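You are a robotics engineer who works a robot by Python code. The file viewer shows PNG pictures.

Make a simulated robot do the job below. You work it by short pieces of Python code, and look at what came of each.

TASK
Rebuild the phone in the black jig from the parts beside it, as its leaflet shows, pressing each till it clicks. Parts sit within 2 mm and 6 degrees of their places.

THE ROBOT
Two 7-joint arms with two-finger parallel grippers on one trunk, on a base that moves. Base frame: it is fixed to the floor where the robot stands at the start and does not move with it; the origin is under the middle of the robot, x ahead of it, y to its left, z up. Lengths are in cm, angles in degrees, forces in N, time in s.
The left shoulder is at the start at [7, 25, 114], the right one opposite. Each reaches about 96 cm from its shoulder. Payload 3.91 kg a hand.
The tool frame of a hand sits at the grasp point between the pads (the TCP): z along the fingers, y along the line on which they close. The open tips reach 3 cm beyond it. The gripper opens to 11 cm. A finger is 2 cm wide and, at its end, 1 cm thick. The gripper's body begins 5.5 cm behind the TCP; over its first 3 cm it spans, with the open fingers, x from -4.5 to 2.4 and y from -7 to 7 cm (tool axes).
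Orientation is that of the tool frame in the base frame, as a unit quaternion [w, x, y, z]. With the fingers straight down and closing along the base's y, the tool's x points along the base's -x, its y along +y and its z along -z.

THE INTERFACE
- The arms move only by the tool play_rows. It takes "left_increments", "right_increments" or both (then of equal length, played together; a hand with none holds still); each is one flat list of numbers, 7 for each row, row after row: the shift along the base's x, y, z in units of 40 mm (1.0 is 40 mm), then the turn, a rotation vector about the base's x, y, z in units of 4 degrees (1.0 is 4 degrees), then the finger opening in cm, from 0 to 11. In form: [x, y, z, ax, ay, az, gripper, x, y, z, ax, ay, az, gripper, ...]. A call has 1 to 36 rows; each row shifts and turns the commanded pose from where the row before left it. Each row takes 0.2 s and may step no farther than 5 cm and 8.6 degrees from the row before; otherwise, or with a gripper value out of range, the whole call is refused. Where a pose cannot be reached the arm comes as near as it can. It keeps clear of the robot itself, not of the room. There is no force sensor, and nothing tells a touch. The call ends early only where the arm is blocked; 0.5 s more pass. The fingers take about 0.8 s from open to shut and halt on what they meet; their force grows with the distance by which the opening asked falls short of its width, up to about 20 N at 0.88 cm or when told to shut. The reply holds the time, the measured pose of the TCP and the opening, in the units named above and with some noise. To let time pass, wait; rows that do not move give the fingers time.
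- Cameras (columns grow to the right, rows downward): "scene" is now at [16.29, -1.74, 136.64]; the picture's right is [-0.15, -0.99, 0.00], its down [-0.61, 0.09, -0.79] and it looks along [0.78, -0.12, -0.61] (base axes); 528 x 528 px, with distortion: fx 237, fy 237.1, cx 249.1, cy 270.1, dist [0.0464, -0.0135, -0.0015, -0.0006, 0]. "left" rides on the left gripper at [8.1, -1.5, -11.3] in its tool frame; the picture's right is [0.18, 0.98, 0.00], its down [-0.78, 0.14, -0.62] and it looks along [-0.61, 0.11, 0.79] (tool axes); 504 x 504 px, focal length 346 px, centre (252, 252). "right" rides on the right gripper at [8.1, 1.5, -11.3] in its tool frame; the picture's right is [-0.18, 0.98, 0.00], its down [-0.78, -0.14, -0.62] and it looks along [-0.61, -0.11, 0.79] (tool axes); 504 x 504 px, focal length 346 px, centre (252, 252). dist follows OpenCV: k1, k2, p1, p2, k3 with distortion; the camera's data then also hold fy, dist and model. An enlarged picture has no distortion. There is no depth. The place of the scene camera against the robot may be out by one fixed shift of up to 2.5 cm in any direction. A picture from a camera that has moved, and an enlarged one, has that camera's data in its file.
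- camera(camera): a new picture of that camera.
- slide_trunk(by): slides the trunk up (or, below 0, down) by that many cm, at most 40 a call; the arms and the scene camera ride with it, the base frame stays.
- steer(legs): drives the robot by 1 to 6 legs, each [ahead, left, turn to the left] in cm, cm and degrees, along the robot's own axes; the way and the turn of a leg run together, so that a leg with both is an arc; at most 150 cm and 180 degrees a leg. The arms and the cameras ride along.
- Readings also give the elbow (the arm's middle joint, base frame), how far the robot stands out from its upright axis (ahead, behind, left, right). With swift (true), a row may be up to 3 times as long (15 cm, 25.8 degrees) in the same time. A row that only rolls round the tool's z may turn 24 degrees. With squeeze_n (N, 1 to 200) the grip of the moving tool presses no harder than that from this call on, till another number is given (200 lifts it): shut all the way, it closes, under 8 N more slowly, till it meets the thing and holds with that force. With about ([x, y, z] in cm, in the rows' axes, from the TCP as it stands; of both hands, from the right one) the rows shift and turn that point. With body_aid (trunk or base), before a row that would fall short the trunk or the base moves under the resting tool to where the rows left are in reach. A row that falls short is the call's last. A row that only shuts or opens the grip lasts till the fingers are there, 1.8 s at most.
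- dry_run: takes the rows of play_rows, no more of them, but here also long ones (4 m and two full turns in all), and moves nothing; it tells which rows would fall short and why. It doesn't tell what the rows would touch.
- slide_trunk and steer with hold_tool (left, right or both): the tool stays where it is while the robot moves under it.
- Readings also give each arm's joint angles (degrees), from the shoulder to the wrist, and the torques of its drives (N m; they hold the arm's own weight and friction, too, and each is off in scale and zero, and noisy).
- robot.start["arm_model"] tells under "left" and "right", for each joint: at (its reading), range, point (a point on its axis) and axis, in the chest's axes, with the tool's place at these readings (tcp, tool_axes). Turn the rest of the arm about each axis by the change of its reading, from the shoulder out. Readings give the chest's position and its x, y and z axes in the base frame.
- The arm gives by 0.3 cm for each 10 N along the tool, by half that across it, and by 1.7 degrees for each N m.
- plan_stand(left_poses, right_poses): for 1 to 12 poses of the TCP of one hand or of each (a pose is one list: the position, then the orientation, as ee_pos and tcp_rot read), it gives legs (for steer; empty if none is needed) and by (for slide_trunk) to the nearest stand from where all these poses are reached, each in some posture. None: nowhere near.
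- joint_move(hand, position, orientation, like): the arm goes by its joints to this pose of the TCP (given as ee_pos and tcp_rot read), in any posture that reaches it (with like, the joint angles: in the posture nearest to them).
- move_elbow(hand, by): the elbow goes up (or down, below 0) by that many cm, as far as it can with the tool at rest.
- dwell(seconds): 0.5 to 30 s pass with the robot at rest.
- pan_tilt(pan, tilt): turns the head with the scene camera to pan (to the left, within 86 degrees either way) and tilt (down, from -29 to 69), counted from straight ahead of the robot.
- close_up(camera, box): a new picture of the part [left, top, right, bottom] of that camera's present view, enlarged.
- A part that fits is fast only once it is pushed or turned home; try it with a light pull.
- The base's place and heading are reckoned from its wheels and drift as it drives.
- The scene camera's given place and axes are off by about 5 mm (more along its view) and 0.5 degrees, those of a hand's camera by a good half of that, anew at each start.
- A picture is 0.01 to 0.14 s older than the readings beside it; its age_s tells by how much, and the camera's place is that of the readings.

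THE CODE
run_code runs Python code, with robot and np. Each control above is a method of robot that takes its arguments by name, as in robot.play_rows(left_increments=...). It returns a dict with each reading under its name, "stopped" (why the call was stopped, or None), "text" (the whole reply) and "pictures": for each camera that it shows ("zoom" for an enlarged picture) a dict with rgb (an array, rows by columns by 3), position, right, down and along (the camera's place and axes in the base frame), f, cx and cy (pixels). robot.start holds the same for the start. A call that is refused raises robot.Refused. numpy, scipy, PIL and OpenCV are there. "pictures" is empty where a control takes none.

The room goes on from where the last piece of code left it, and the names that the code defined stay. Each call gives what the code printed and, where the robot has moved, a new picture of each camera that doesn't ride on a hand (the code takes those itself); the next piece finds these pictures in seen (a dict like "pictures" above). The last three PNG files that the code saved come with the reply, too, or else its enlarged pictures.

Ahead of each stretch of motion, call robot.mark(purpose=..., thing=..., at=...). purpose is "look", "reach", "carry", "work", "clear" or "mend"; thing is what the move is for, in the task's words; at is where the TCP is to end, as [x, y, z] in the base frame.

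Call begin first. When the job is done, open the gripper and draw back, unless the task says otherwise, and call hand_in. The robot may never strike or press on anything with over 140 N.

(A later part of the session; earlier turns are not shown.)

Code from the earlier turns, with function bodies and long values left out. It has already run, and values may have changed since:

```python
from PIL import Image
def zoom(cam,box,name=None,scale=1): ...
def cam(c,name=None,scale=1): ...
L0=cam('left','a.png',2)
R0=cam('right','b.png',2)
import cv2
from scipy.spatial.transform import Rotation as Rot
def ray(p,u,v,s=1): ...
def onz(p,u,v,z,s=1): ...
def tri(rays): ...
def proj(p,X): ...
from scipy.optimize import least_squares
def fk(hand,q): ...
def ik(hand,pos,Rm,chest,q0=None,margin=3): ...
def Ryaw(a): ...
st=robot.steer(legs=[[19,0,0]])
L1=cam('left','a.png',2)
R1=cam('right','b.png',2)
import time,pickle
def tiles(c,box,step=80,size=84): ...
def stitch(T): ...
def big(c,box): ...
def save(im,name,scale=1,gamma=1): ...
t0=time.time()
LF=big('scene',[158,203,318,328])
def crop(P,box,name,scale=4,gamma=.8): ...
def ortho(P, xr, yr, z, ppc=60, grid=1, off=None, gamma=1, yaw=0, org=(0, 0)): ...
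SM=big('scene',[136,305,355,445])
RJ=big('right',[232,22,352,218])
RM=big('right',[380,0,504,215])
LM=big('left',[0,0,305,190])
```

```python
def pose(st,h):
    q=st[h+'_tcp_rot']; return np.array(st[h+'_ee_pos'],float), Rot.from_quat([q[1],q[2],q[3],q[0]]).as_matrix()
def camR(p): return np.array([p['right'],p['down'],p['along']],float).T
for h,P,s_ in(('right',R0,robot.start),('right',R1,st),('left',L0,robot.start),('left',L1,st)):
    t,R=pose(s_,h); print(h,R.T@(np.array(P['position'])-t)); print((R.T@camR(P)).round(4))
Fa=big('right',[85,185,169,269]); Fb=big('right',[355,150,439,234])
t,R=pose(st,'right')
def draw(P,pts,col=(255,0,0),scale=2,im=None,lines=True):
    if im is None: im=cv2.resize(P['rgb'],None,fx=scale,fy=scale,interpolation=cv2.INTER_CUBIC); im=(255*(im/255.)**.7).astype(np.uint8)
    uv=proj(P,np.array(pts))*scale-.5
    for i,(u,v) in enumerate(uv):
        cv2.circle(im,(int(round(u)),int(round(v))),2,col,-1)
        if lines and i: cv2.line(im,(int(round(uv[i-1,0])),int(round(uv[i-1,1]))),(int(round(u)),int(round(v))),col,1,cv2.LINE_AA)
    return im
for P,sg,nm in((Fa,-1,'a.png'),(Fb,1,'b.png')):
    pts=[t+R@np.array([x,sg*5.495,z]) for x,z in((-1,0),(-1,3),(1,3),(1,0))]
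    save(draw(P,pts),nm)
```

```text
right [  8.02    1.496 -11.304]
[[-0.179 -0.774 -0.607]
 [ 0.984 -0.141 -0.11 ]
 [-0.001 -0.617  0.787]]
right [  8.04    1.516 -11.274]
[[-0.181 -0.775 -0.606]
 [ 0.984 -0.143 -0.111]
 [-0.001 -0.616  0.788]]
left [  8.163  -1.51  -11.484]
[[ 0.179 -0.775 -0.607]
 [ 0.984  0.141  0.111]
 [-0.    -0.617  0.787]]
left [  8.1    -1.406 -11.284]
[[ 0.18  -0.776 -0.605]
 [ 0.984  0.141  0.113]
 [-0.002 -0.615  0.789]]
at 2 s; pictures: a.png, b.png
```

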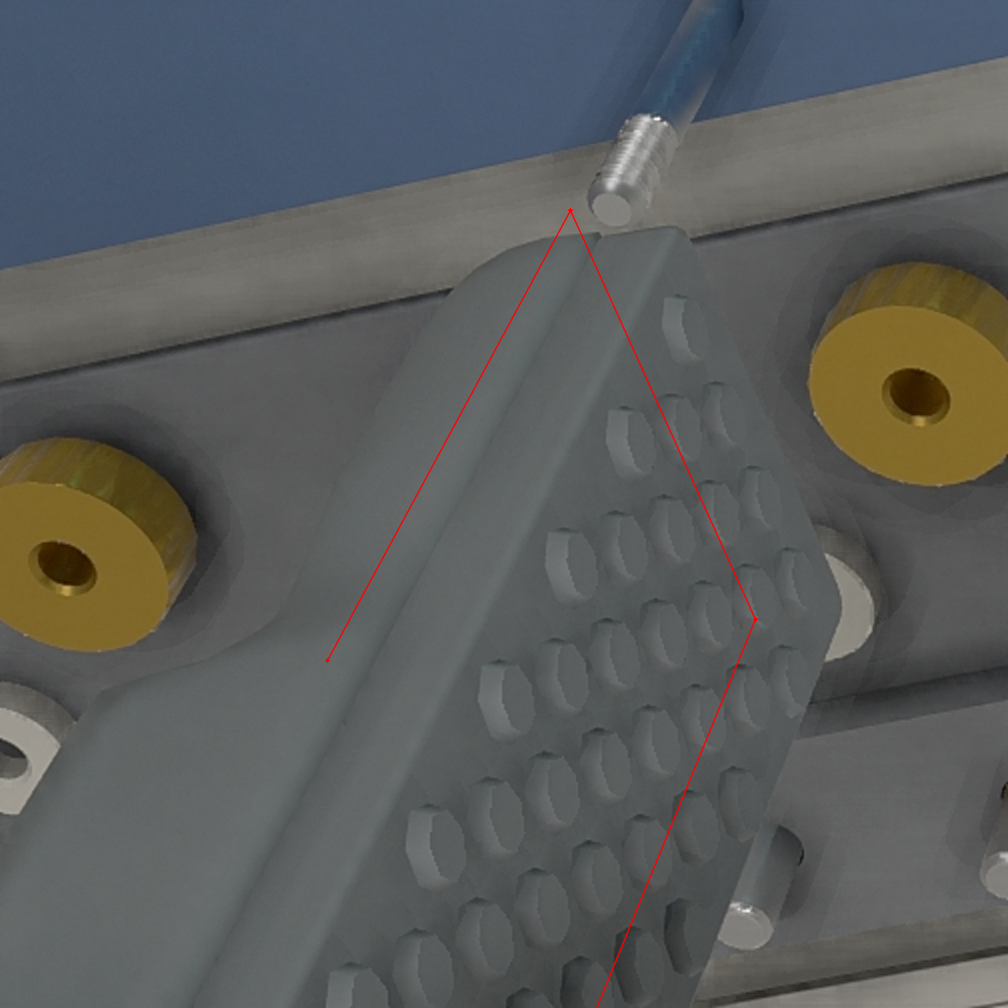

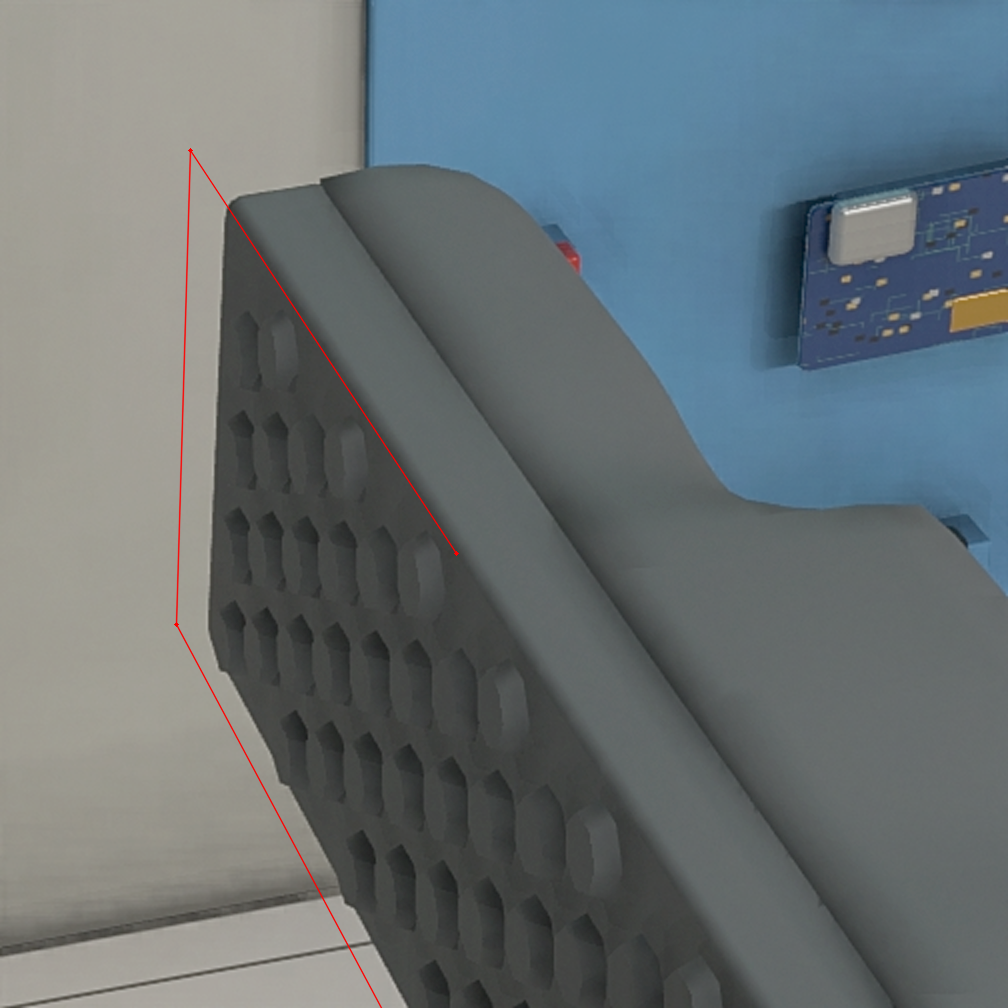

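```python
CMD={'right':[np.array([61.49,-26.75,112.02]),pose(st,'right')[1],11.0],'left':[np.array([72.62,14.66,105.33]),pose(st,'left')[1],11.0]}
LOG=[]
def mkrows(h,wps,v=3.2,w=6.5,ease=True,nmin=1):
    """wps: list of (pos,R,grip). One flowing path, corners rounded a little."""
    p0,R0_,g0=CMD[h]
    P=[p0];Rs=[R0_];G=[g0]
    for p,R_,g in wps:
        P.append(np.array(P[-1] if p is None else p,float)); Rs.append(Rs[-1] if R_ is None else R_); G.append(G[-1] if g is None else g)
    cost=[max(np.linalg.norm(P[i+1]-P[i])/v,np.degrees(Rot.from_matrix(Rs[i+1]@Rs[i].T).magnitude())/w,1e-3) for i in range(len(wps))]
    S=np.r_[0,np.cumsum(cost)]
    n=max(nmin,int(np.ceil(S[-1]+(1.5 if ease and S[-1]>1.01 else -1e-6))))
    wgt=np.ones(n)
    if ease and n>=3: wgt[0]=.5; wgt[-1]=.35
    if ease and n>=5: wgt[-2]=.75
    ss=np.cumsum(wgt)/wgt.sum()*S[-1]
    out=[]
    for s in ss:
        i=min(np.searchsorted(S,s-1e-9,side='right')-1,len(wps)-1); f=np.clip((s-S[i])/(S[i+1]-S[i]),0,1)
        Rv=Rot.from_matrix(Rs[i+1]@Rs[i].T).as_rotvec()
        out.append((P[i]+f*(P[i+1]-P[i]),Rot.from_rotvec(Rv*f).as_matrix()@Rs[i],G[i]+f*(G[i+1]-G[i])))
    return out
def flat(h,poses):
    p,R_,g=CMD[h]; o=[]
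    for q,Q_,gg in poses:
        o+=list((q-p)/4)+list(np.degrees(Rot.from_matrix(Q_@R_.T).as_rotvec())/4)+[float(np.clip(gg,0,11))]; p,R_=q,Q_
    return [float(x) for x in o]
def play(right=None,left=None,quiet=False,**kw):
    global st
    d={'right':right,'left':left}; d={h:list(v) for h,v in d.items() if v}
    n=max(len(v) for v in d.values())
    for h in d: d[h]+= [d[h][-1]]*(n-len(d[h]))
    for k in range(0,n,36):
        a={h+'_increments':flat(h,v[k:k+36]) for h,v in d.items()}
        st=robot.play_rows(**a,**kw)
        for h,v in d.items(): CMD[h]=list(v[k:k+36][-1])
        LOG.append((st['time'],{h:[np.array(x) for x in CMD[h]] for h in CMD},{k_:v for k_,v in st.items() if k_ not in('pictures','text')}))
        if st['stopped']: print('STOPPED',st['stopped']); print(st['text']); break
    if not quiet:
        for h in d:
            t,R_=pose(st,h); print(h,'t',st['time'],'cmd',CMD[h][0],'err',t-CMD[h][0],'rot',np.degrees(Rot.from_matrix(R_@CMD[h][1].T).as_rotvec()).round(2),'w',st[h+'_width'])
    return st
def go(wps,h='right',v=3.2,w=6.5,nmin=1,ease=True,**kw): return play(**{h:mkrows(h,wps,v,w,ease,nmin)},**kw)
rr=mkrows('right',[([68,-23,90],Ryaw(2.3),11)]); ll=mkrows('left',[([58,34,102],Ryaw(0),11)])
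print(robot.dry_run(right_increments=flat('right',rr))['text']); print(robot.dry_run(left_increments=flat('left',ll))['text'])
robot.mark(purpose="reach",thing="yellow side-key flex (passing over the jig)",at=[68,-23,90])
play(right=rr,left=ll); print(st['text'])
RA0=cam('right','a.png',2); print(RA0['position'])
```

```text
every row is in reach
every row is in reach
right t 5.5 cmd [ 68. -23.  90.] err [-0.14  0.15 -0.02] rot [ 0.12 -0.11 -0.35] w 10.99
left t 5.5 cmd [ 58.  34. 102.] err [-0.2   0.01  0.01] rot [-0.    0.11 -0.11] w 10.99
time: 5.5
left_ee_pos: [57.8, 34.01, 102.01]
left_tcp_rot: [-0.001, 0.001, 1.0, 0.0]
left_width: 10.99
left_joint angles: [88.6, 78.0, -74.5, 134.4, 99.7, -100.2, 57.2]
left_joint torques: [7.65, 0.16, 11.78, -2.11, 0.15, -0.01, 0.03]
left_elbow: [36.01, 63.64, 113.9]
right_ee_pos: [67.86, -22.85, 89.98]
right_tcp_rot: [0.001, -0.017, 1.0, 0.001]
right_width: 10.99
right_joint angles: [77.8, 53.4, -83.4, 120.3, -98.1, 90.5, -115.6]
right_joint torques: [17.76, 2.47, 9.14, 1.96, -0.05, 0.0, -0.01]
right_elbow: [50.86, -56.13, 108.91]
left joints allow a turn about the tool's z of: [230.0, -110.0]
right joints allow a turn about the tool's z of: [290.0, -50.0]
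trunk travel left (down, up): [-57.5, 36.5]
robot x, y, heading: [18.81, -0.2, 0.1]
stands out: [54.0, 29.0, 71.2, 63.1]
chest position: [19.3, -0.05, 114.03]
chest axes: [[1.0, -0.0008, -0.0029], [0.0008, 1.0, -0.0004], [0.0029, 0.0004, 1.0]]
head pan, tilt: [-8.8, 37.7]
[ 59.75 -21.79 101.35]
at 6 s; pictures: scene, a.png
```

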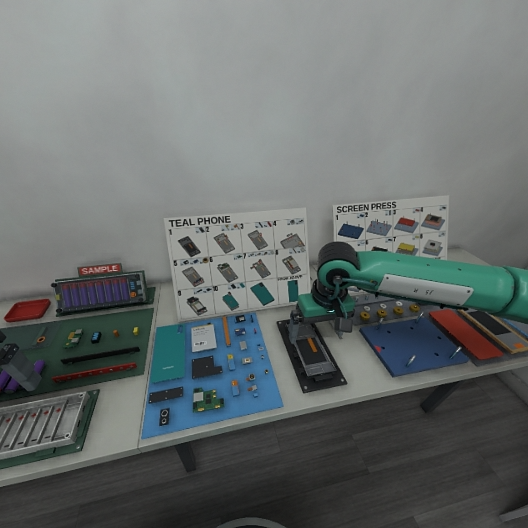

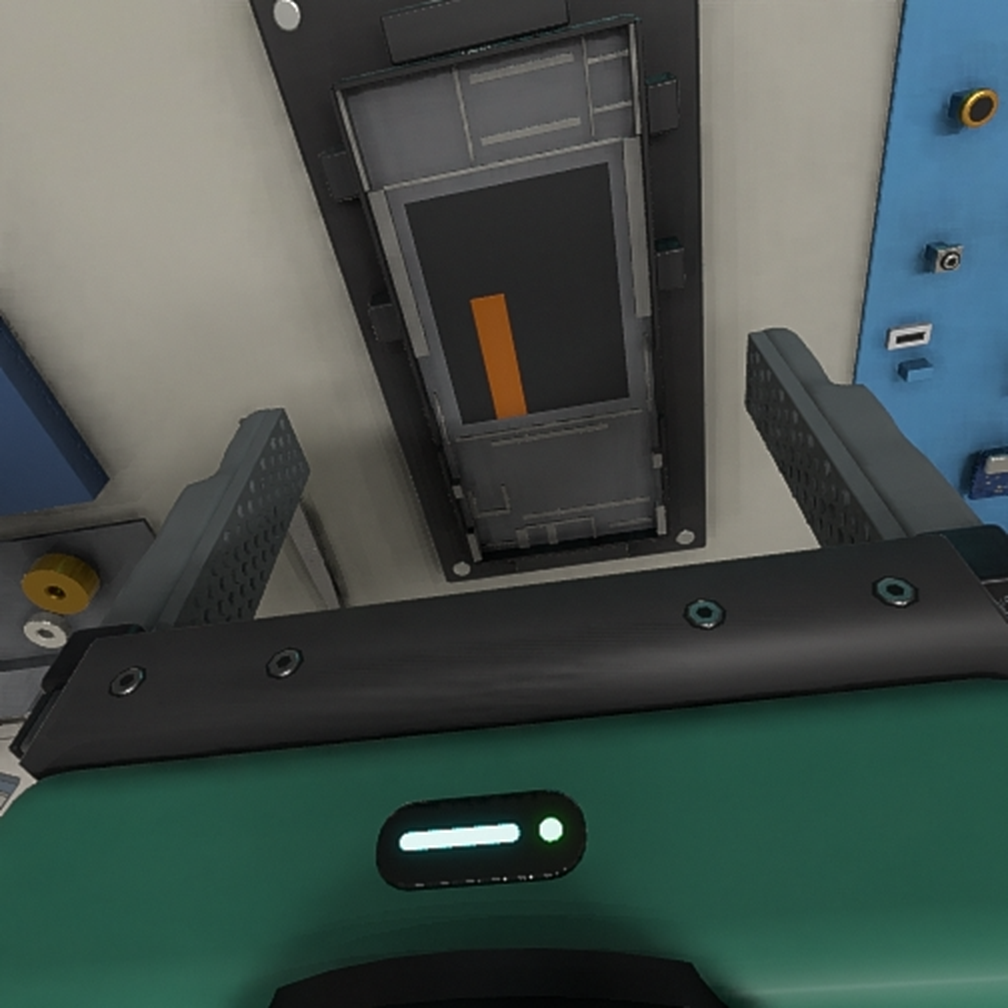

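```python
SH={}
def shot(name,box,c='right'):
    P=big(c,box); P['cam']=c
    if c!='scene': P['tcp']=pose(st,c); P['w']=st[c+'_width']; P['cmd']=[np.array(x) for x in CMD[c]]
    SH[name]=P; return P
A=shot('A',[130,0,504,295])
print(A['position'])
save(ortho(A,(69,80),(-5.5,5.5),81.2,110,gamma=.6,yaw=0,org=(0,-21.9)),'a.png')
save(ortho(A,(59,70),(-5.5,5.5),81.2,110,gamma=.6,yaw=0,org=(0,-22.3)),'b.png')
```

```text
[ 59.75 -21.79 101.35]
at 6 s; pictures: a.png, b.png
```

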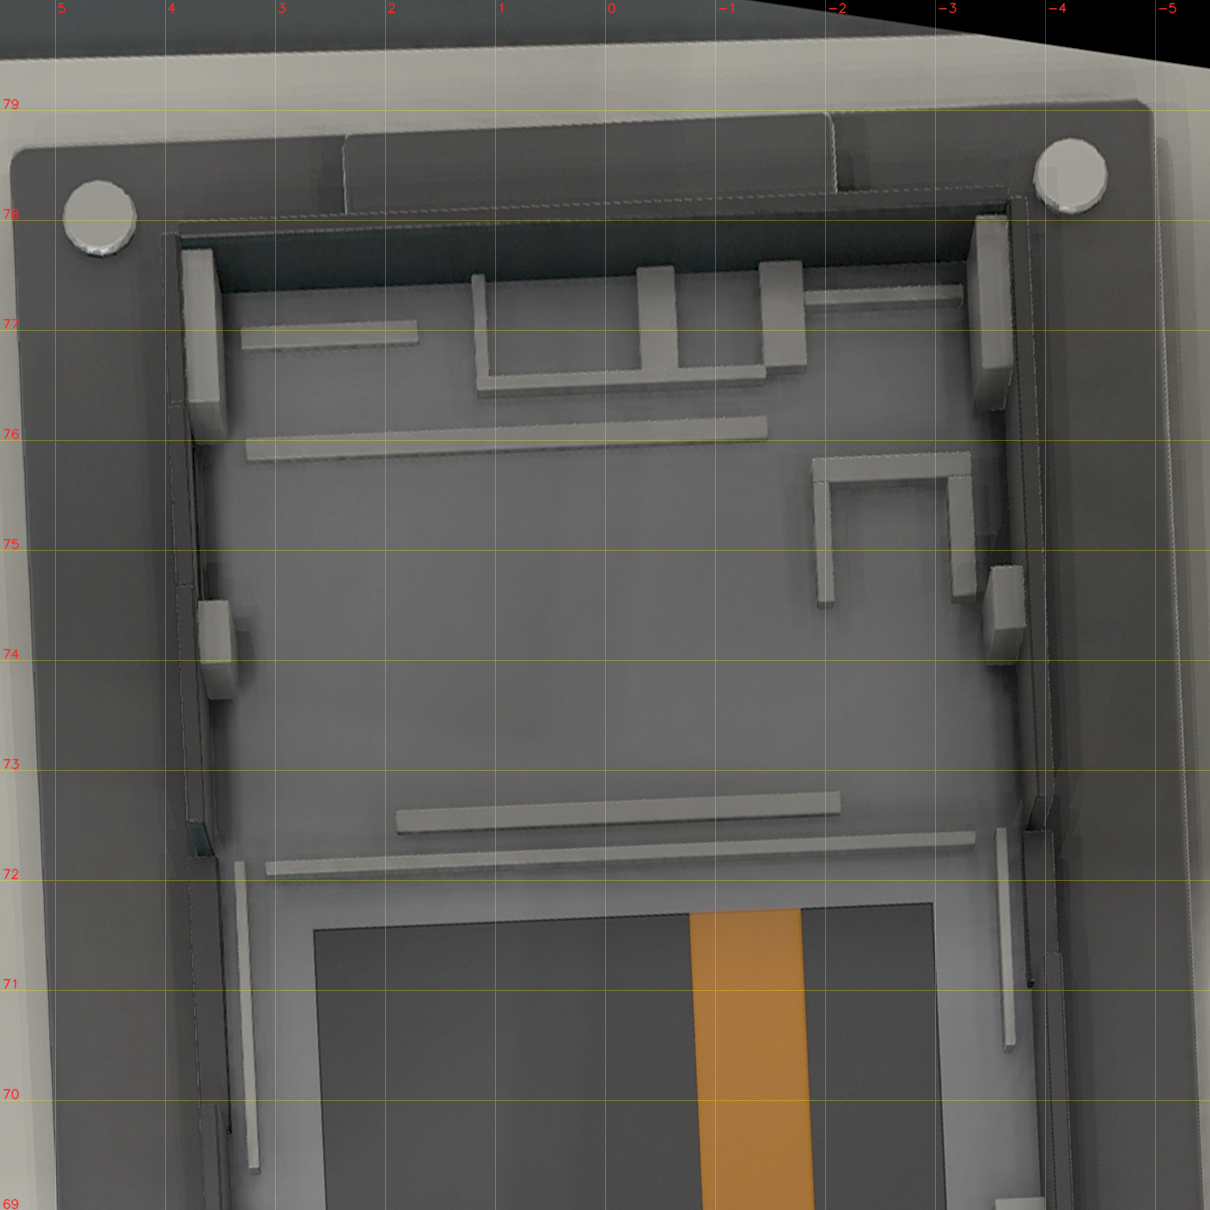

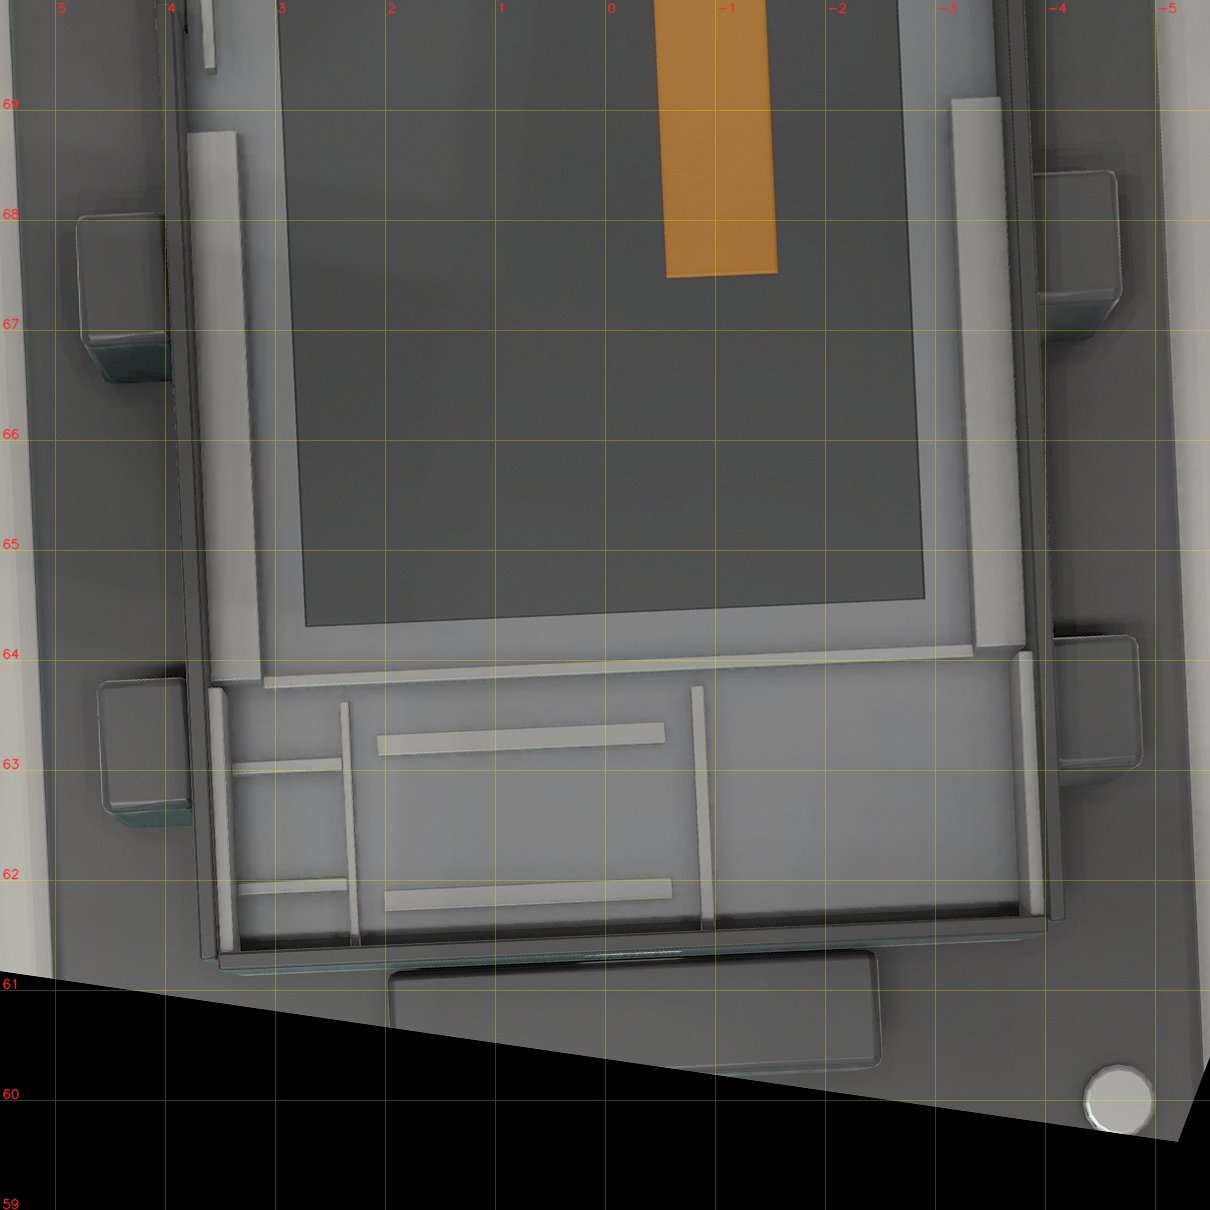

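```python
robot.mark(purpose="reach",thing="yellow side-key flex",at=[68,-11,89])
go([([68,-11,89],Ryaw(2.3),1.0)],nmin=6)
print(st['text'])
B=shot('B',[0,0,504,295]); print(B['position'])
save(B['rgb'][::-1,::-1],'a.png',.5,.7)
```

```text
right t 7.2 cmd [ 68. -11.  89.] err [-0.1   0.22 -0.13] rot [-0.35  0.34 -0.35] w 1.03
time: 7.2
left_ee_pos: [57.74, 34.15, 101.97]
left_tcp_rot: [-0.001, 0.001, 1.0, 0.0]
left_width: 10.99
left_joint angles: [88.5, 78.0, -74.5, 134.4, 99.6, -100.2, 57.3]
left_joint torques: [8.19, 0.65, 11.72, -1.85, 0.17, -0.03, -0.01]
left_elbow: [36.01, 63.64, 113.9]
right_ee_pos: [67.9, -10.78, 88.87]
right_tcp_rot: [-0.003, -0.017, 1.0, -0.003]
right_width: 1.03
right_joint angles: [78.0, 35.7, -85.4, 115.5, -99.8, 92.2, -102.6]
right_joint torques: [21.49, 1.39, 10.05, 2.91, 0.05, -0.1, 0.0]
right_elbow: [58.89, -46.85, 107.18]
right joints allow a turn about the tool's z of: [280.0, -70.0]
trunk travel left (down, up): [-57.5, 36.5]
robot x, y, heading: [18.81, -0.2, -0.0]
stands out: [53.7, 29.0, 71.3, 53.6]
chest position: [19.34, 0.04, 114.13]
chest axes: [[1.0, -0.0009, -0.0032], [0.0009, 1.0, -0.0009], [0.0032, 0.0009, 1.0]]
head pan, tilt: [-8.8, 37.7]
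[ 59.91  -9.55 100.35]
at 7 s; pictures: scene, a.png
```

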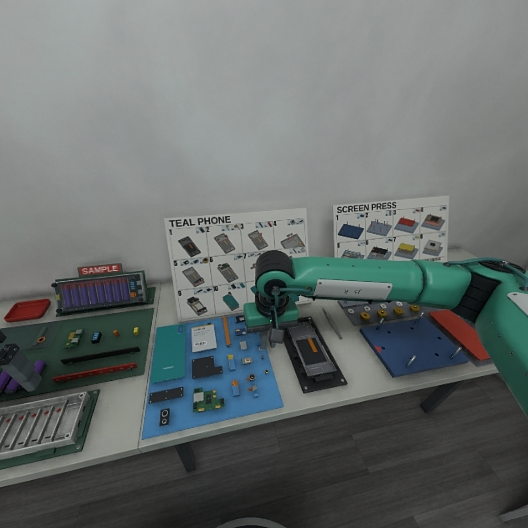

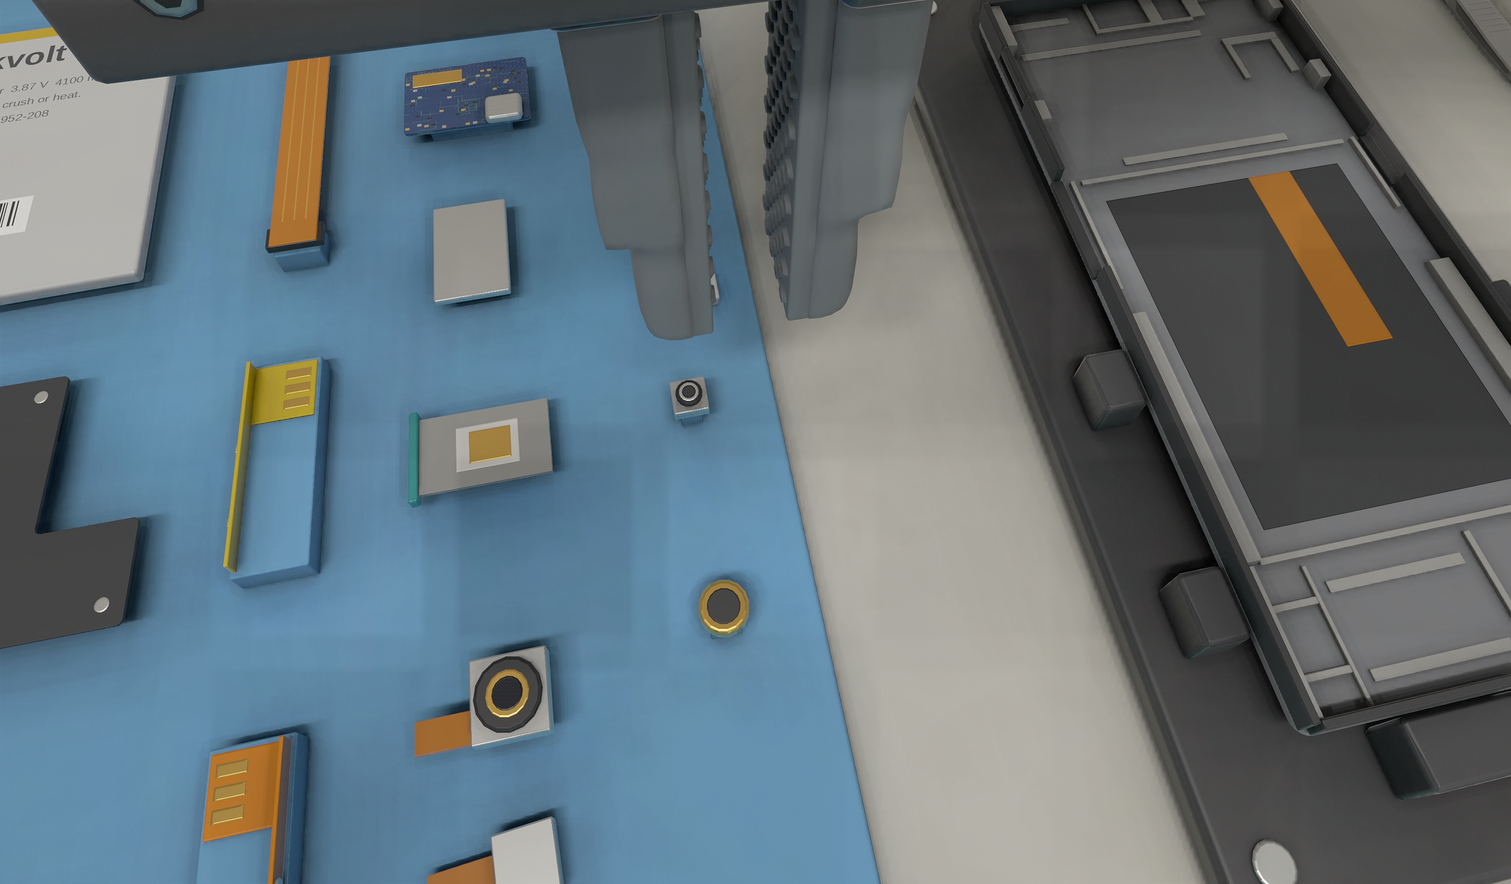

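```python
def patch(P,X,half,ppc,yaw=0):
    n=int(round(half*ppc)); a=(np.arange(-n,n+1))/ppc
    Xg,Yg=np.meshgrid(-a,-a,indexing='ij')
    G=np.stack([X[0]+Xg,X[1]+Yg,np.full_like(Xg,X[2])],-1)
    uv=proj(P,G).astype(np.float32)-.5
    H,W=P['rgb'].shape[:2]
    c=uv[n,n]; ok=(5<c[0]<W-5) and (5<c[1]<H-5)
    return cv2.remap(P['rgb'],uv[...,0],uv[...,1],cv2.INTER_CUBIC,borderMode=cv2.BORDER_REPLICATE).astype(np.float32),ok
def match(Pref,Xref,P,X,half=.3,srch=.4,ppc=80):
    T,ok1=patch(Pref,Xref,half,ppc); I,ok=patch(P,X,half+srch,ppc)
    if not(ok and ok1): return None,0
    T=cv2.GaussianBlur(T,(0,0),1.2); I=cv2.GaussianBlur(I,(0,0),1.2)
    r=cv2.matchTemplate(I,T,cv2.TM_CCOEFF_NORMED); i,j=np.unravel_index(r.argmax(),r.shape)
    if i in(0,r.shape[0]-1) or j in(0,r.shape[1]-1): return None,0
    di=.5*(r[i-1,j]-r[i+1,j])/(r[i-1,j]-2*r[i,j]+r[i+1,j]); dj=.5*(r[i,j-1]-r[i,j+1])/(r[i,j-1]-2*r[i,j]+r[i,j+1])
    c=(r.shape[0]-1)/2
    return np.array([X[0]-(i+di-c)/ppc,X[1]-(j+dj-c)/ppc,X[2]]),float(r[i,j])
R1big=stitch([]) if False else None
RJ['cam']=RM['cam']='right'; SH['RJ']=RJ; SH['RM']=RM
def bpx(u,v,z): # from the flipped half-size picture of B
    H,W=B['rgb'].shape[:2]; return onz(B,W-2*u,H-2*v,z)
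F={'p1':('A',[71.55,-19.25,81.15]),'p2':('A',[71.8,-24.87,81.15]),'p3':('A',[64.3,-19.57,81.15]),'p4':('A',[64.55,-25.2,81.15]),
'o1':('A',[67.5,-22.86,81.15]),'o2':('A',[67.53,-23.86,81.15]),'o3':('A',[71.7,-22.67,81.15]),'o4':('A',[71.75,-23.68,81.15]),
's1':('RJ',[78.3,-17.25,80.7]),'s2':('RJ',[78.7,-26.25,80.7]),'s3':('RJ',[59.5,-18.1,80.7]),'s4':('RJ',[59.9,-27.1,80.7]),
'motor':('B',bpx(723,606,81.2)),'fcam':('B',bpx(688,392,81.3)),'sim':('B',bpx(490,443,81)),'mcam':('B',bpx(507,693,81.4)),'ypad':('B',bpx(298,388,80.9)),'opad':('B',bpx(229,791,80.9)),'cs1':('B',bpx(101,604,81)),'cs2':('B',bpx(41,397,81)),'sub':('B',bpx(437,79,81))}
OBS={}
for k,(ref,X) in F.items():
    X=np.array(X,float); o={ref:proj(SH[ref],X)}; s=k+' '
    for n in ('RJ','RM','A','B'):
        if n==ref: continue
        Y,sc=match(SH[ref],X,SH[n],X,half=.45 if k[0] in'sm' else .3,srch=.6)
        if Y is not None and sc>.8: o[n]=proj(SH[n],Y); s+=f'{n}:{(Y-X)[:2]} {sc:.2f} '
    OBS[k]=o
    if len(o)>1: print(s, tri([ray(SH[n],*uv) for n,uv in o.items()]))
```

```text
p1 RJ:[0.019 0.036] 0.99 B:[-0.118 -0.026] 1.00  (array([ 71.485, -19.246,  81.215]), [0.027794430341773698, 0.05671739176631095, 0.07828104830371944])
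p2 RJ:[0.018 0.072] 0.98 B:[-0.122 -0.004] 0.99  (array([ 71.721, -24.827,  81.238]), [0.034545863921343026, 0.06286436518033418, 0.07965216390955594])
p3 RJ:[0.068 0.039] 0.99 B:[-0.1  -0.04] 0.96  (array([ 64.262, -19.561,  81.269]), [0.024038102949146666, 0.07389133407814037, 0.08546545853508954])
p4 RJ:[0.063 0.079] 1.00  (array([ 64.454, -25.116,  81.663]), [0.02320540404915159, 0.02320540404912111])
o1 RJ:[0.042 0.065] 1.00 B:[-0.11 -0.01] 1.00  (array([ 67.445, -22.825,  81.242]), [0.03365949157099524, 0.0681716314635019, 0.08280664915069066])
o2 RJ:[0.042 0.067] 1.00 B:[-0.111 -0.008] 1.00  (array([ 67.474, -23.82 ,  81.244]), [0.03357742891827624, 0.06796668853407602, 0.08312646590469822])
o3 RJ:[0.017 0.058] 0.98 B:[-0.121 -0.016] 0.99  (array([ 71.624, -22.643,  81.233]), [0.0317707495409139, 0.06060346091186946, 0.07926702437512666])
o4 RJ:[0.018 0.066] 0.98 B:[-0.12  -0.011] 0.99  (array([ 71.671, -23.645,  81.237]), [0.033214601880548256, 0.062187031141816194, 0.07922682502661518])
s1 A:[-0.157 -0.039] 0.99  (array([ 78.598, -17.162,  80.191]), [0.012204105782707694, 0.012204105782710882])
s2 A:[-0.153  0.029] 0.98  (array([ 78.906, -26.276,  80.327]), [0.025233042735297747, 0.025233042735300436])
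motor RM:[ 0.148 -0.191] 0.91 A:[ 0.093 -0.287] 0.87  (array([64.554, -9.763, 80.718]), [0.08398786626439982, 0.07302080169235761, 0.011209031270540138])
fcam RM:[ 0.194 -0.191] 0.86  (array([68.611, -9.558, 80.692]), [0.06772485671359059, 0.06772485671359627])
sim RM:[ 0.19  -0.141] 0.98  (array([68.29 , -5.561, 80.283]), [0.06735489212084858, 0.06735489212084436])
mcam RM:[ 0.138 -0.14 ] 0.97  (array([63.669, -6.049, 80.98 ]), [0.07939036477494216, 0.07939036477493873])
ypad RM:[ 0.2   -0.093] 0.97  (array([70.187, -1.509, 79.89 ]), [0.04529171982134756, 0.04529171982134901])
opad RM:[ 0.129 -0.102] 0.85  (array([62.944, -1.638, 80.728]), [0.07907393899002343, 0.07907393899005524])
sub RM:[ 0.301 -0.131] 0.99  (array([78.051, -4.136, 80.224]), [0.025366275272146816, 0.025366275272143832])
at 7 s; pictures: none, as the robot has not moved
```

```python
def show(P,box,name,scale=2,gamma=.7,ticks=50,flip=False):
    l,t,r,b=[int(v) for v in box]; l=max(l,0); t=max(t,0)
    im=P['rgb'][t:b,l:r]; im=(255*(im/255.)**gamma).astype(np.uint8)
    im=cv2.resize(im,None,fx=scale,fy=scale,interpolation=cv2.INTER_CUBIC)
    if ticks:
        for u in range(-(-l//ticks)*ticks,r,ticks): x=int((u-l)*scale); cv2.line(im,(x,0),(x,8),(255,0,0),1); cv2.putText(im,str(u),(x+2,18),0,.4,(255,0,0),1,cv2.LINE_AA)
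        for v in range(-(-t//ticks)*ticks,b,ticks): y=int((v-t)*scale); cv2.line(im,(0,y),(8,y),(255,0,0),1); cv2.putText(im,str(v),(10,y+4),0,.4,(255,0,0),1,cv2.LINE_AA)
    save(im,name); return im
print(B['f'],B['cx'],B['cy'],Fa['cx'],Fa['cy'],Fb['cx'],Fb['cy'])
show(B,[1280,1050,1800,1500],'a.png',2.5)
show(Fa,[230,80,460,380],'b.png',4,ticks=20)
show(Fb,[60,50,290,370],'c.png',4,ticks=20)
```

```text
2074.1999999999994 1511.9999999999998 1511.9999999999998 1002.0 402.0 -618.0 612.0
at 7 s; pictures: a.png, b.png, c.png
```

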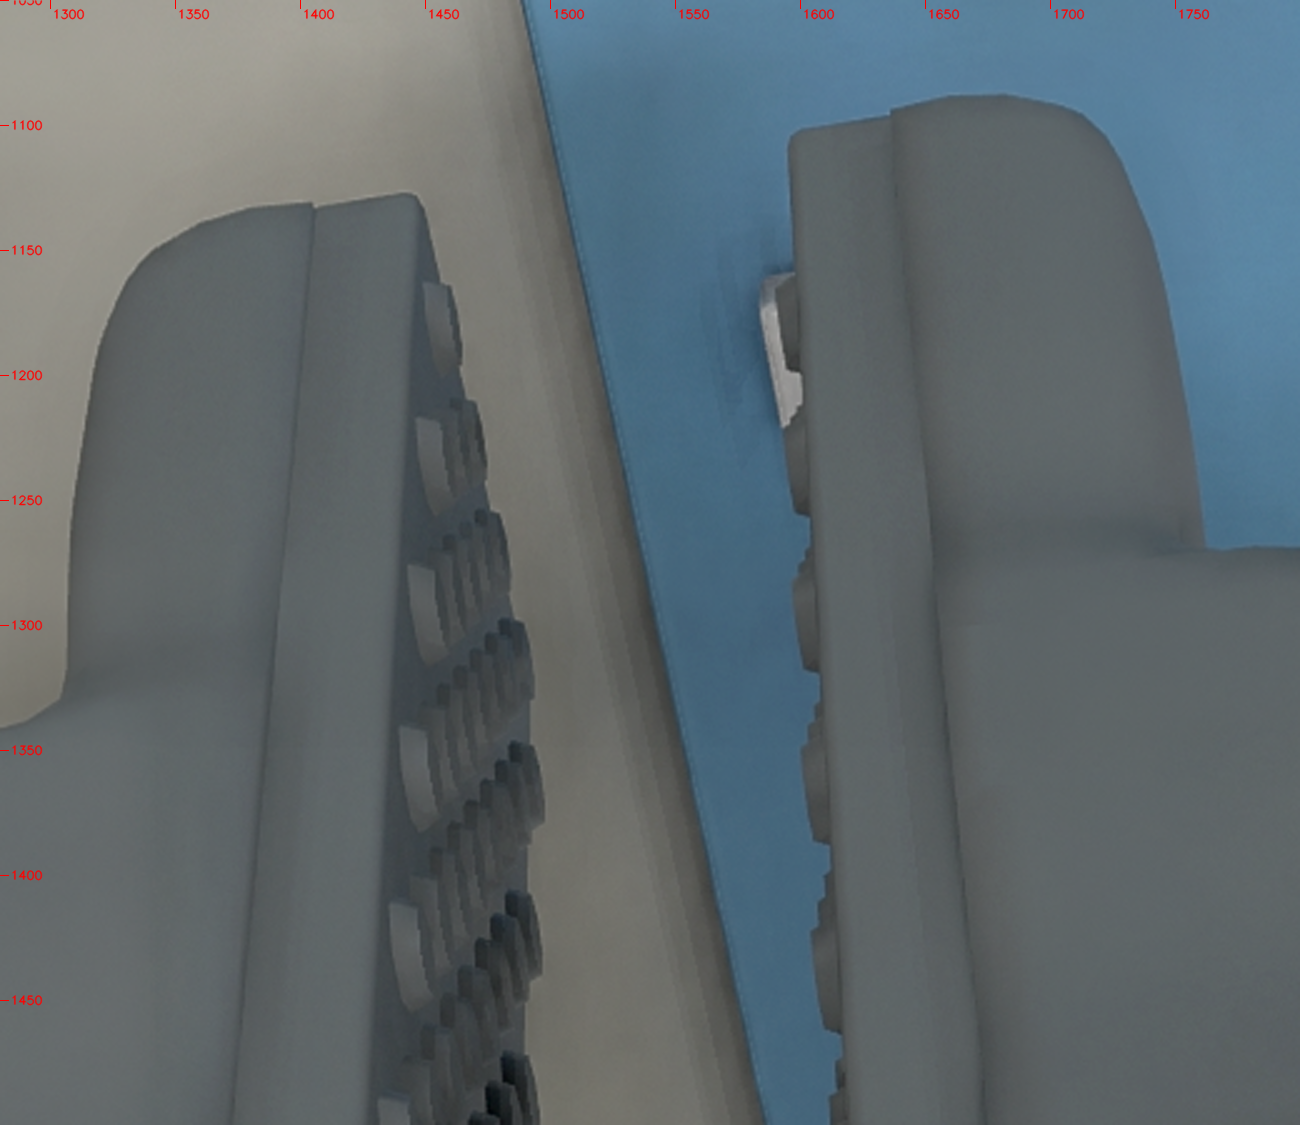

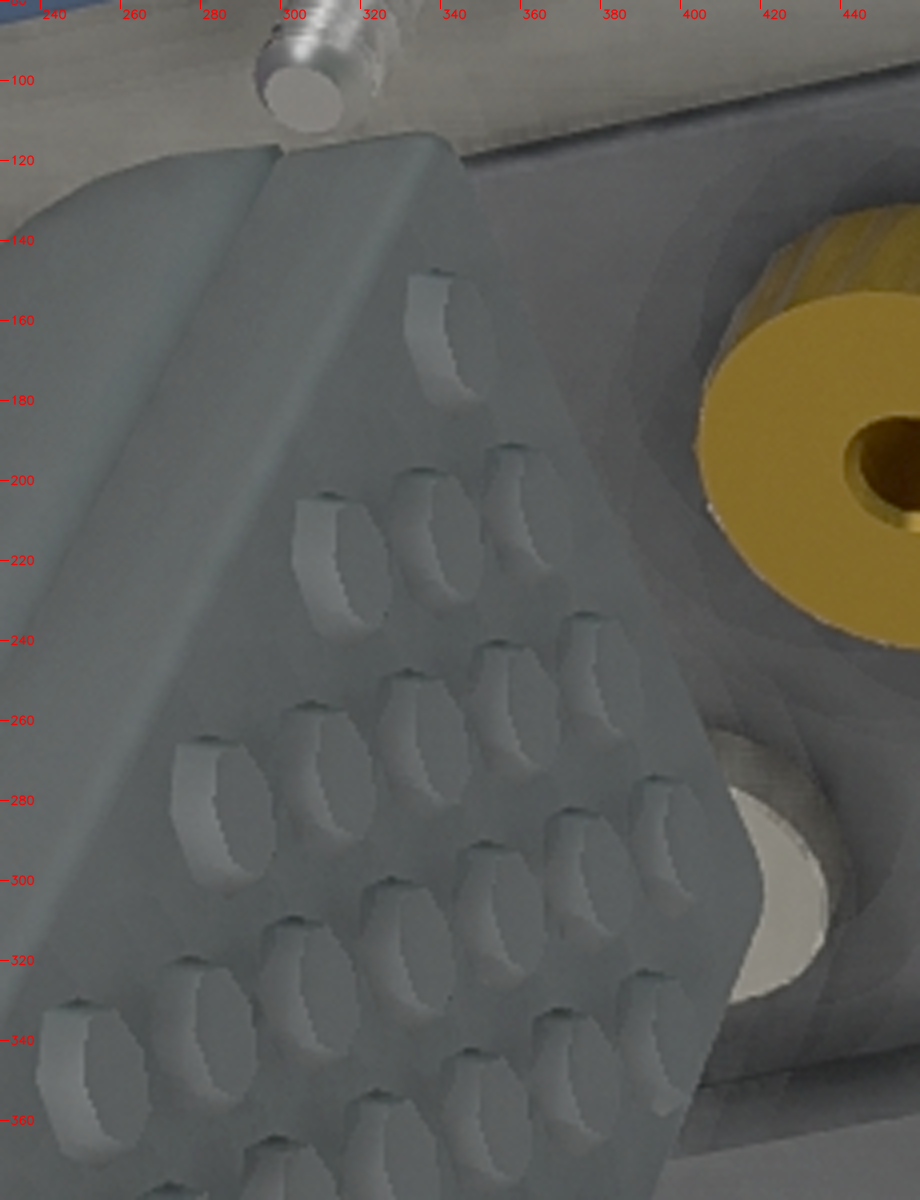

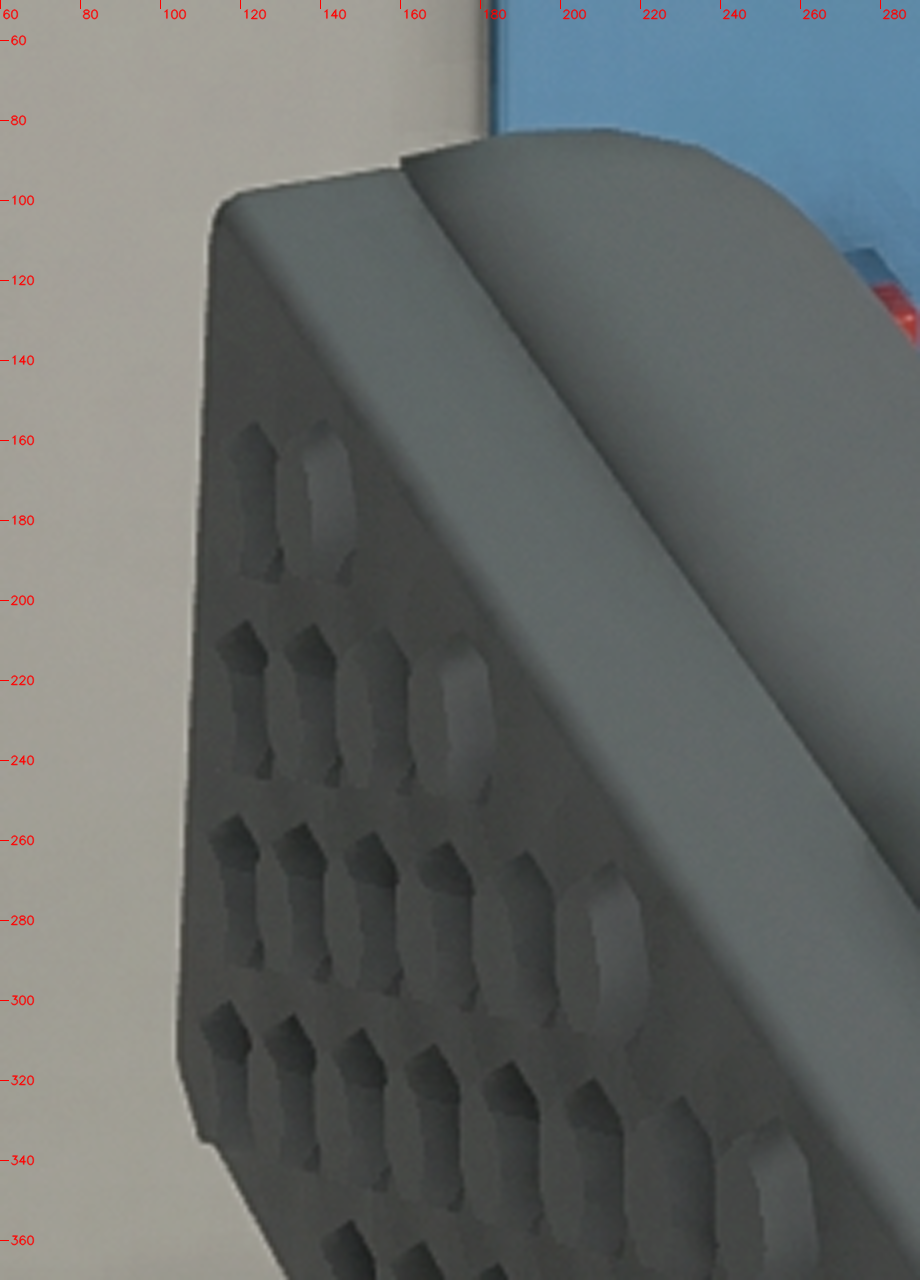

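```python
def nrm(P,u,v): return np.array([(u-P['cx'])/P['f'],(v-P['cy'])/P['f']])
def edgeline(P,a,b,hw=5,n=25,mode='edge'):
    g=cv2.GaussianBlur(P['rgb'].astype(np.float32),(0,0),.8); a=np.array(a,float); b=np.array(b,float)
    d=(b-a)/np.linalg.norm(b-a); nn=np.array([-d[1],d[0]]); s=np.arange(-hw,hw+.01,.25); out=[]
    for t in np.linspace(0.05,.95,n):
        c=a+t*(b-a); pr=0
        for k in(-2,-1,0,1,2):
            q=c+k*d+s[:,None]*nn-.5; pr=pr+cv2.remap(g,q[None,:,0].astype(np.float32),q[None,:,1].astype(np.float32),cv2.INTER_LINEAR)[0]
        e=np.linalg.norm(pr[4:]-pr[:-4],axis=1); i=e.argmax(); out.append(c+s[i+2]*nn)
    return np.array(out)
seam=[(Fa,-1,10.99,edgeline(Fa,(299,118),(97.5,500))),(Fb,1,10.99,edgeline(Fb,(161,92),(442.5,500))),(B,-1,1.03,edgeline(B,(1405,1134),(1373.2,1500))),(B,1,1.03,edgeline(B,(1636.4,1097),(1674,1500)))]
cor=[(Fa,-1,10.99,(299.75,116)),(Fb,1,10.99,(160.25,89.25)),(B,-1,1.03,(1405.2,1131.2)),(B,1,1.03,(1636.4,1094.0))]
tipl=[(Fa,-1,10.99,edgeline(Fa,(345,120),(404,255))),(Fb,1,10.99,edgeline(Fb,(112.5,110),(104.5,310)))]
Rn=np.array([[-0.18,-0.7745,-0.6065],[0.9836,-0.142,-0.1105],[0,-0.6165,0.7874]]); u_,_,v_=np.linalg.svd(Rn); Rn=u_@v_
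tn=np.array([8.07,1.5,-11.29])
def res(x,full=False):
    Rm=Rot.from_rotvec(x[:3]).as_matrix()@Rn; tm=x[3:6]; d=x[6]; e=x[7]
    def pr(X): c=Rm.T@(np.array(X)-tm); return c[:2]/c[2]
    def ld(P,pts,X0,X1):
        a,b=pr(X0),pr(X1); n=np.array([-(b-a)[1],(b-a)[0]]); n/=np.linalg.norm(n)
        return [((nrm(P,*q)-a)@n)*P['f']*.3 for q in pts]
    r=[]
    for P,sg,w,uv in cor: r+=list((pr([1,sg*(w/2+d),3])-nrm(P,*uv))*P['f'])
    for P,sg,w,pts in seam: r+=ld(P,pts,[1,sg*(w/2+d),3],[1,sg*(w/2+d),0])
    for P,sg,w,pts in tipl: r+=ld(P,pts,[1,sg*(w/2+e),3],[-1,sg*(w/2+e),3])
    r+=list(x[:3]/np.radians(.4)*.5)
    return np.array(r)
s=least_squares(res,np.r_[0,0,0,tn,.35,0.05],loss='soft_l1',f_scale=.3); print(np.degrees(s.x[:3]),s.x[3:],s.fun[:8],np.abs(s.fun[8:]).mean()/.3)
for k in range(6): print((s.fun[8+25*k:33+25*k]/.3).round(1))
```

```text
[ 0.278 -0.006 -0.262] [  8.482   1.336 -11.778   0.407   0.057] [ 0.198 -0.217 -0.162  0.825  0.215 -0.243 -0.155  0.197] 0.6868905376175509
[ 2.7  0.4  0.1  0.   0.5  0.4  0.3 -0.2  0.2 -2.1 -2.2 -2.2 -2.   0.9  1.4  1.5  0.5  1.4  0.6  0.   0.5 -0.1  0.1 -0.2 -0.5]
[ 1.7  1.4  1.2  1.3  1.1  1.1  0.9  0.7  0.5  0.5  0.6  0.4  0.4  0.4  0.2  0.3  0.1  0.1 -0.1 -0.  -0.5 -0.7 -0.4 -0.6 -0.6]
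[ 0.5  0.4  0.8  0.4  0.3 -0.1 -0.2  0.2 -2.2 -2.  -1.6 -2.  -2.4  0.5  0.2  0.3  0.5  0.3 -0.  -0.1  0.3  0.1 -0.2  0.2 -2.9]
[ 1.6  2.6  1.3  1.6 -4.2  0.6  0.8  0.3 -0.2  0.1  0.   2.  -0.7 -0.5 -0.7 -0.5 -0.5 -0.7 -0.5 -1.   1.5  1.7 -0.5 -0.3  1. ]
[-0.2  0.5 -0.   0.2  0.4 -0.4 -2.2 -0.5 -0.  -0.3 -0.1 -0.1 -0.2  0.1  0.  -0.  -0.3 -2.3 -0.1 -0.7 -0.5 -2.3 -3.8  0.2  0.1]
[-0.4 -0.4  0.  -0.2 -0.5  0.  -0.2 -0.5 -0.  -0.3 -0.5  0.2 -0.1 -0.3  0.2 -0.1 -0.4 -0.6  0.1 -0.1 -0.4  0.1 -0.2 -0.4  0.1]
at 7 s; pictures: none, as the robot has not moved
```

```python
RM_=Rot.from_rotvec(s.x[:3]).as_matrix()@Rn; TM=s.x[3:6].copy()
def toolray(P,u,v): d=RM_@np.r_[nrm(P,u,v),1]; return TM,d/np.linalg.norm(d)
for P,sg,uv in((Fa,-1,(423,299)),(Fa,-1,(342,112)),(Fb,1,(104,323)),(Fb,1,(113,99))):
    o,d=toolray(P,*uv); print(o+d*(sg*5.552-o[1])/d[1])
# true camera pose from the reported one
def fixpose(P):
    Rr=camR(P); u_,_,v_=np.linalg.svd(Rr); Rr=u_@v_
    Rt=Rr@Rn.T; tt=np.array(P['position'])-Rt@tn
    return tt,Rt
for n in('RJ','A','B'):
    print(n,fixpose(SH[n])[0], SH[n].get('tcp',[None])[0])
```

```text
[-0.939 -5.552  3.022]
[ 0.971 -5.552  3.006]
[-0.972  5.552  2.98 ]
[0.994 5.552 2.989]
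RJ [ 61.488 -26.747 111.995] None
A [ 67.875 -22.957  90.06 ] [ 67.86 -22.85  89.98]
B [ 67.954 -10.832  89.015] [ 67.9  -10.78  88.87]
at 7 s; pictures: none, as the robot has not moved
```

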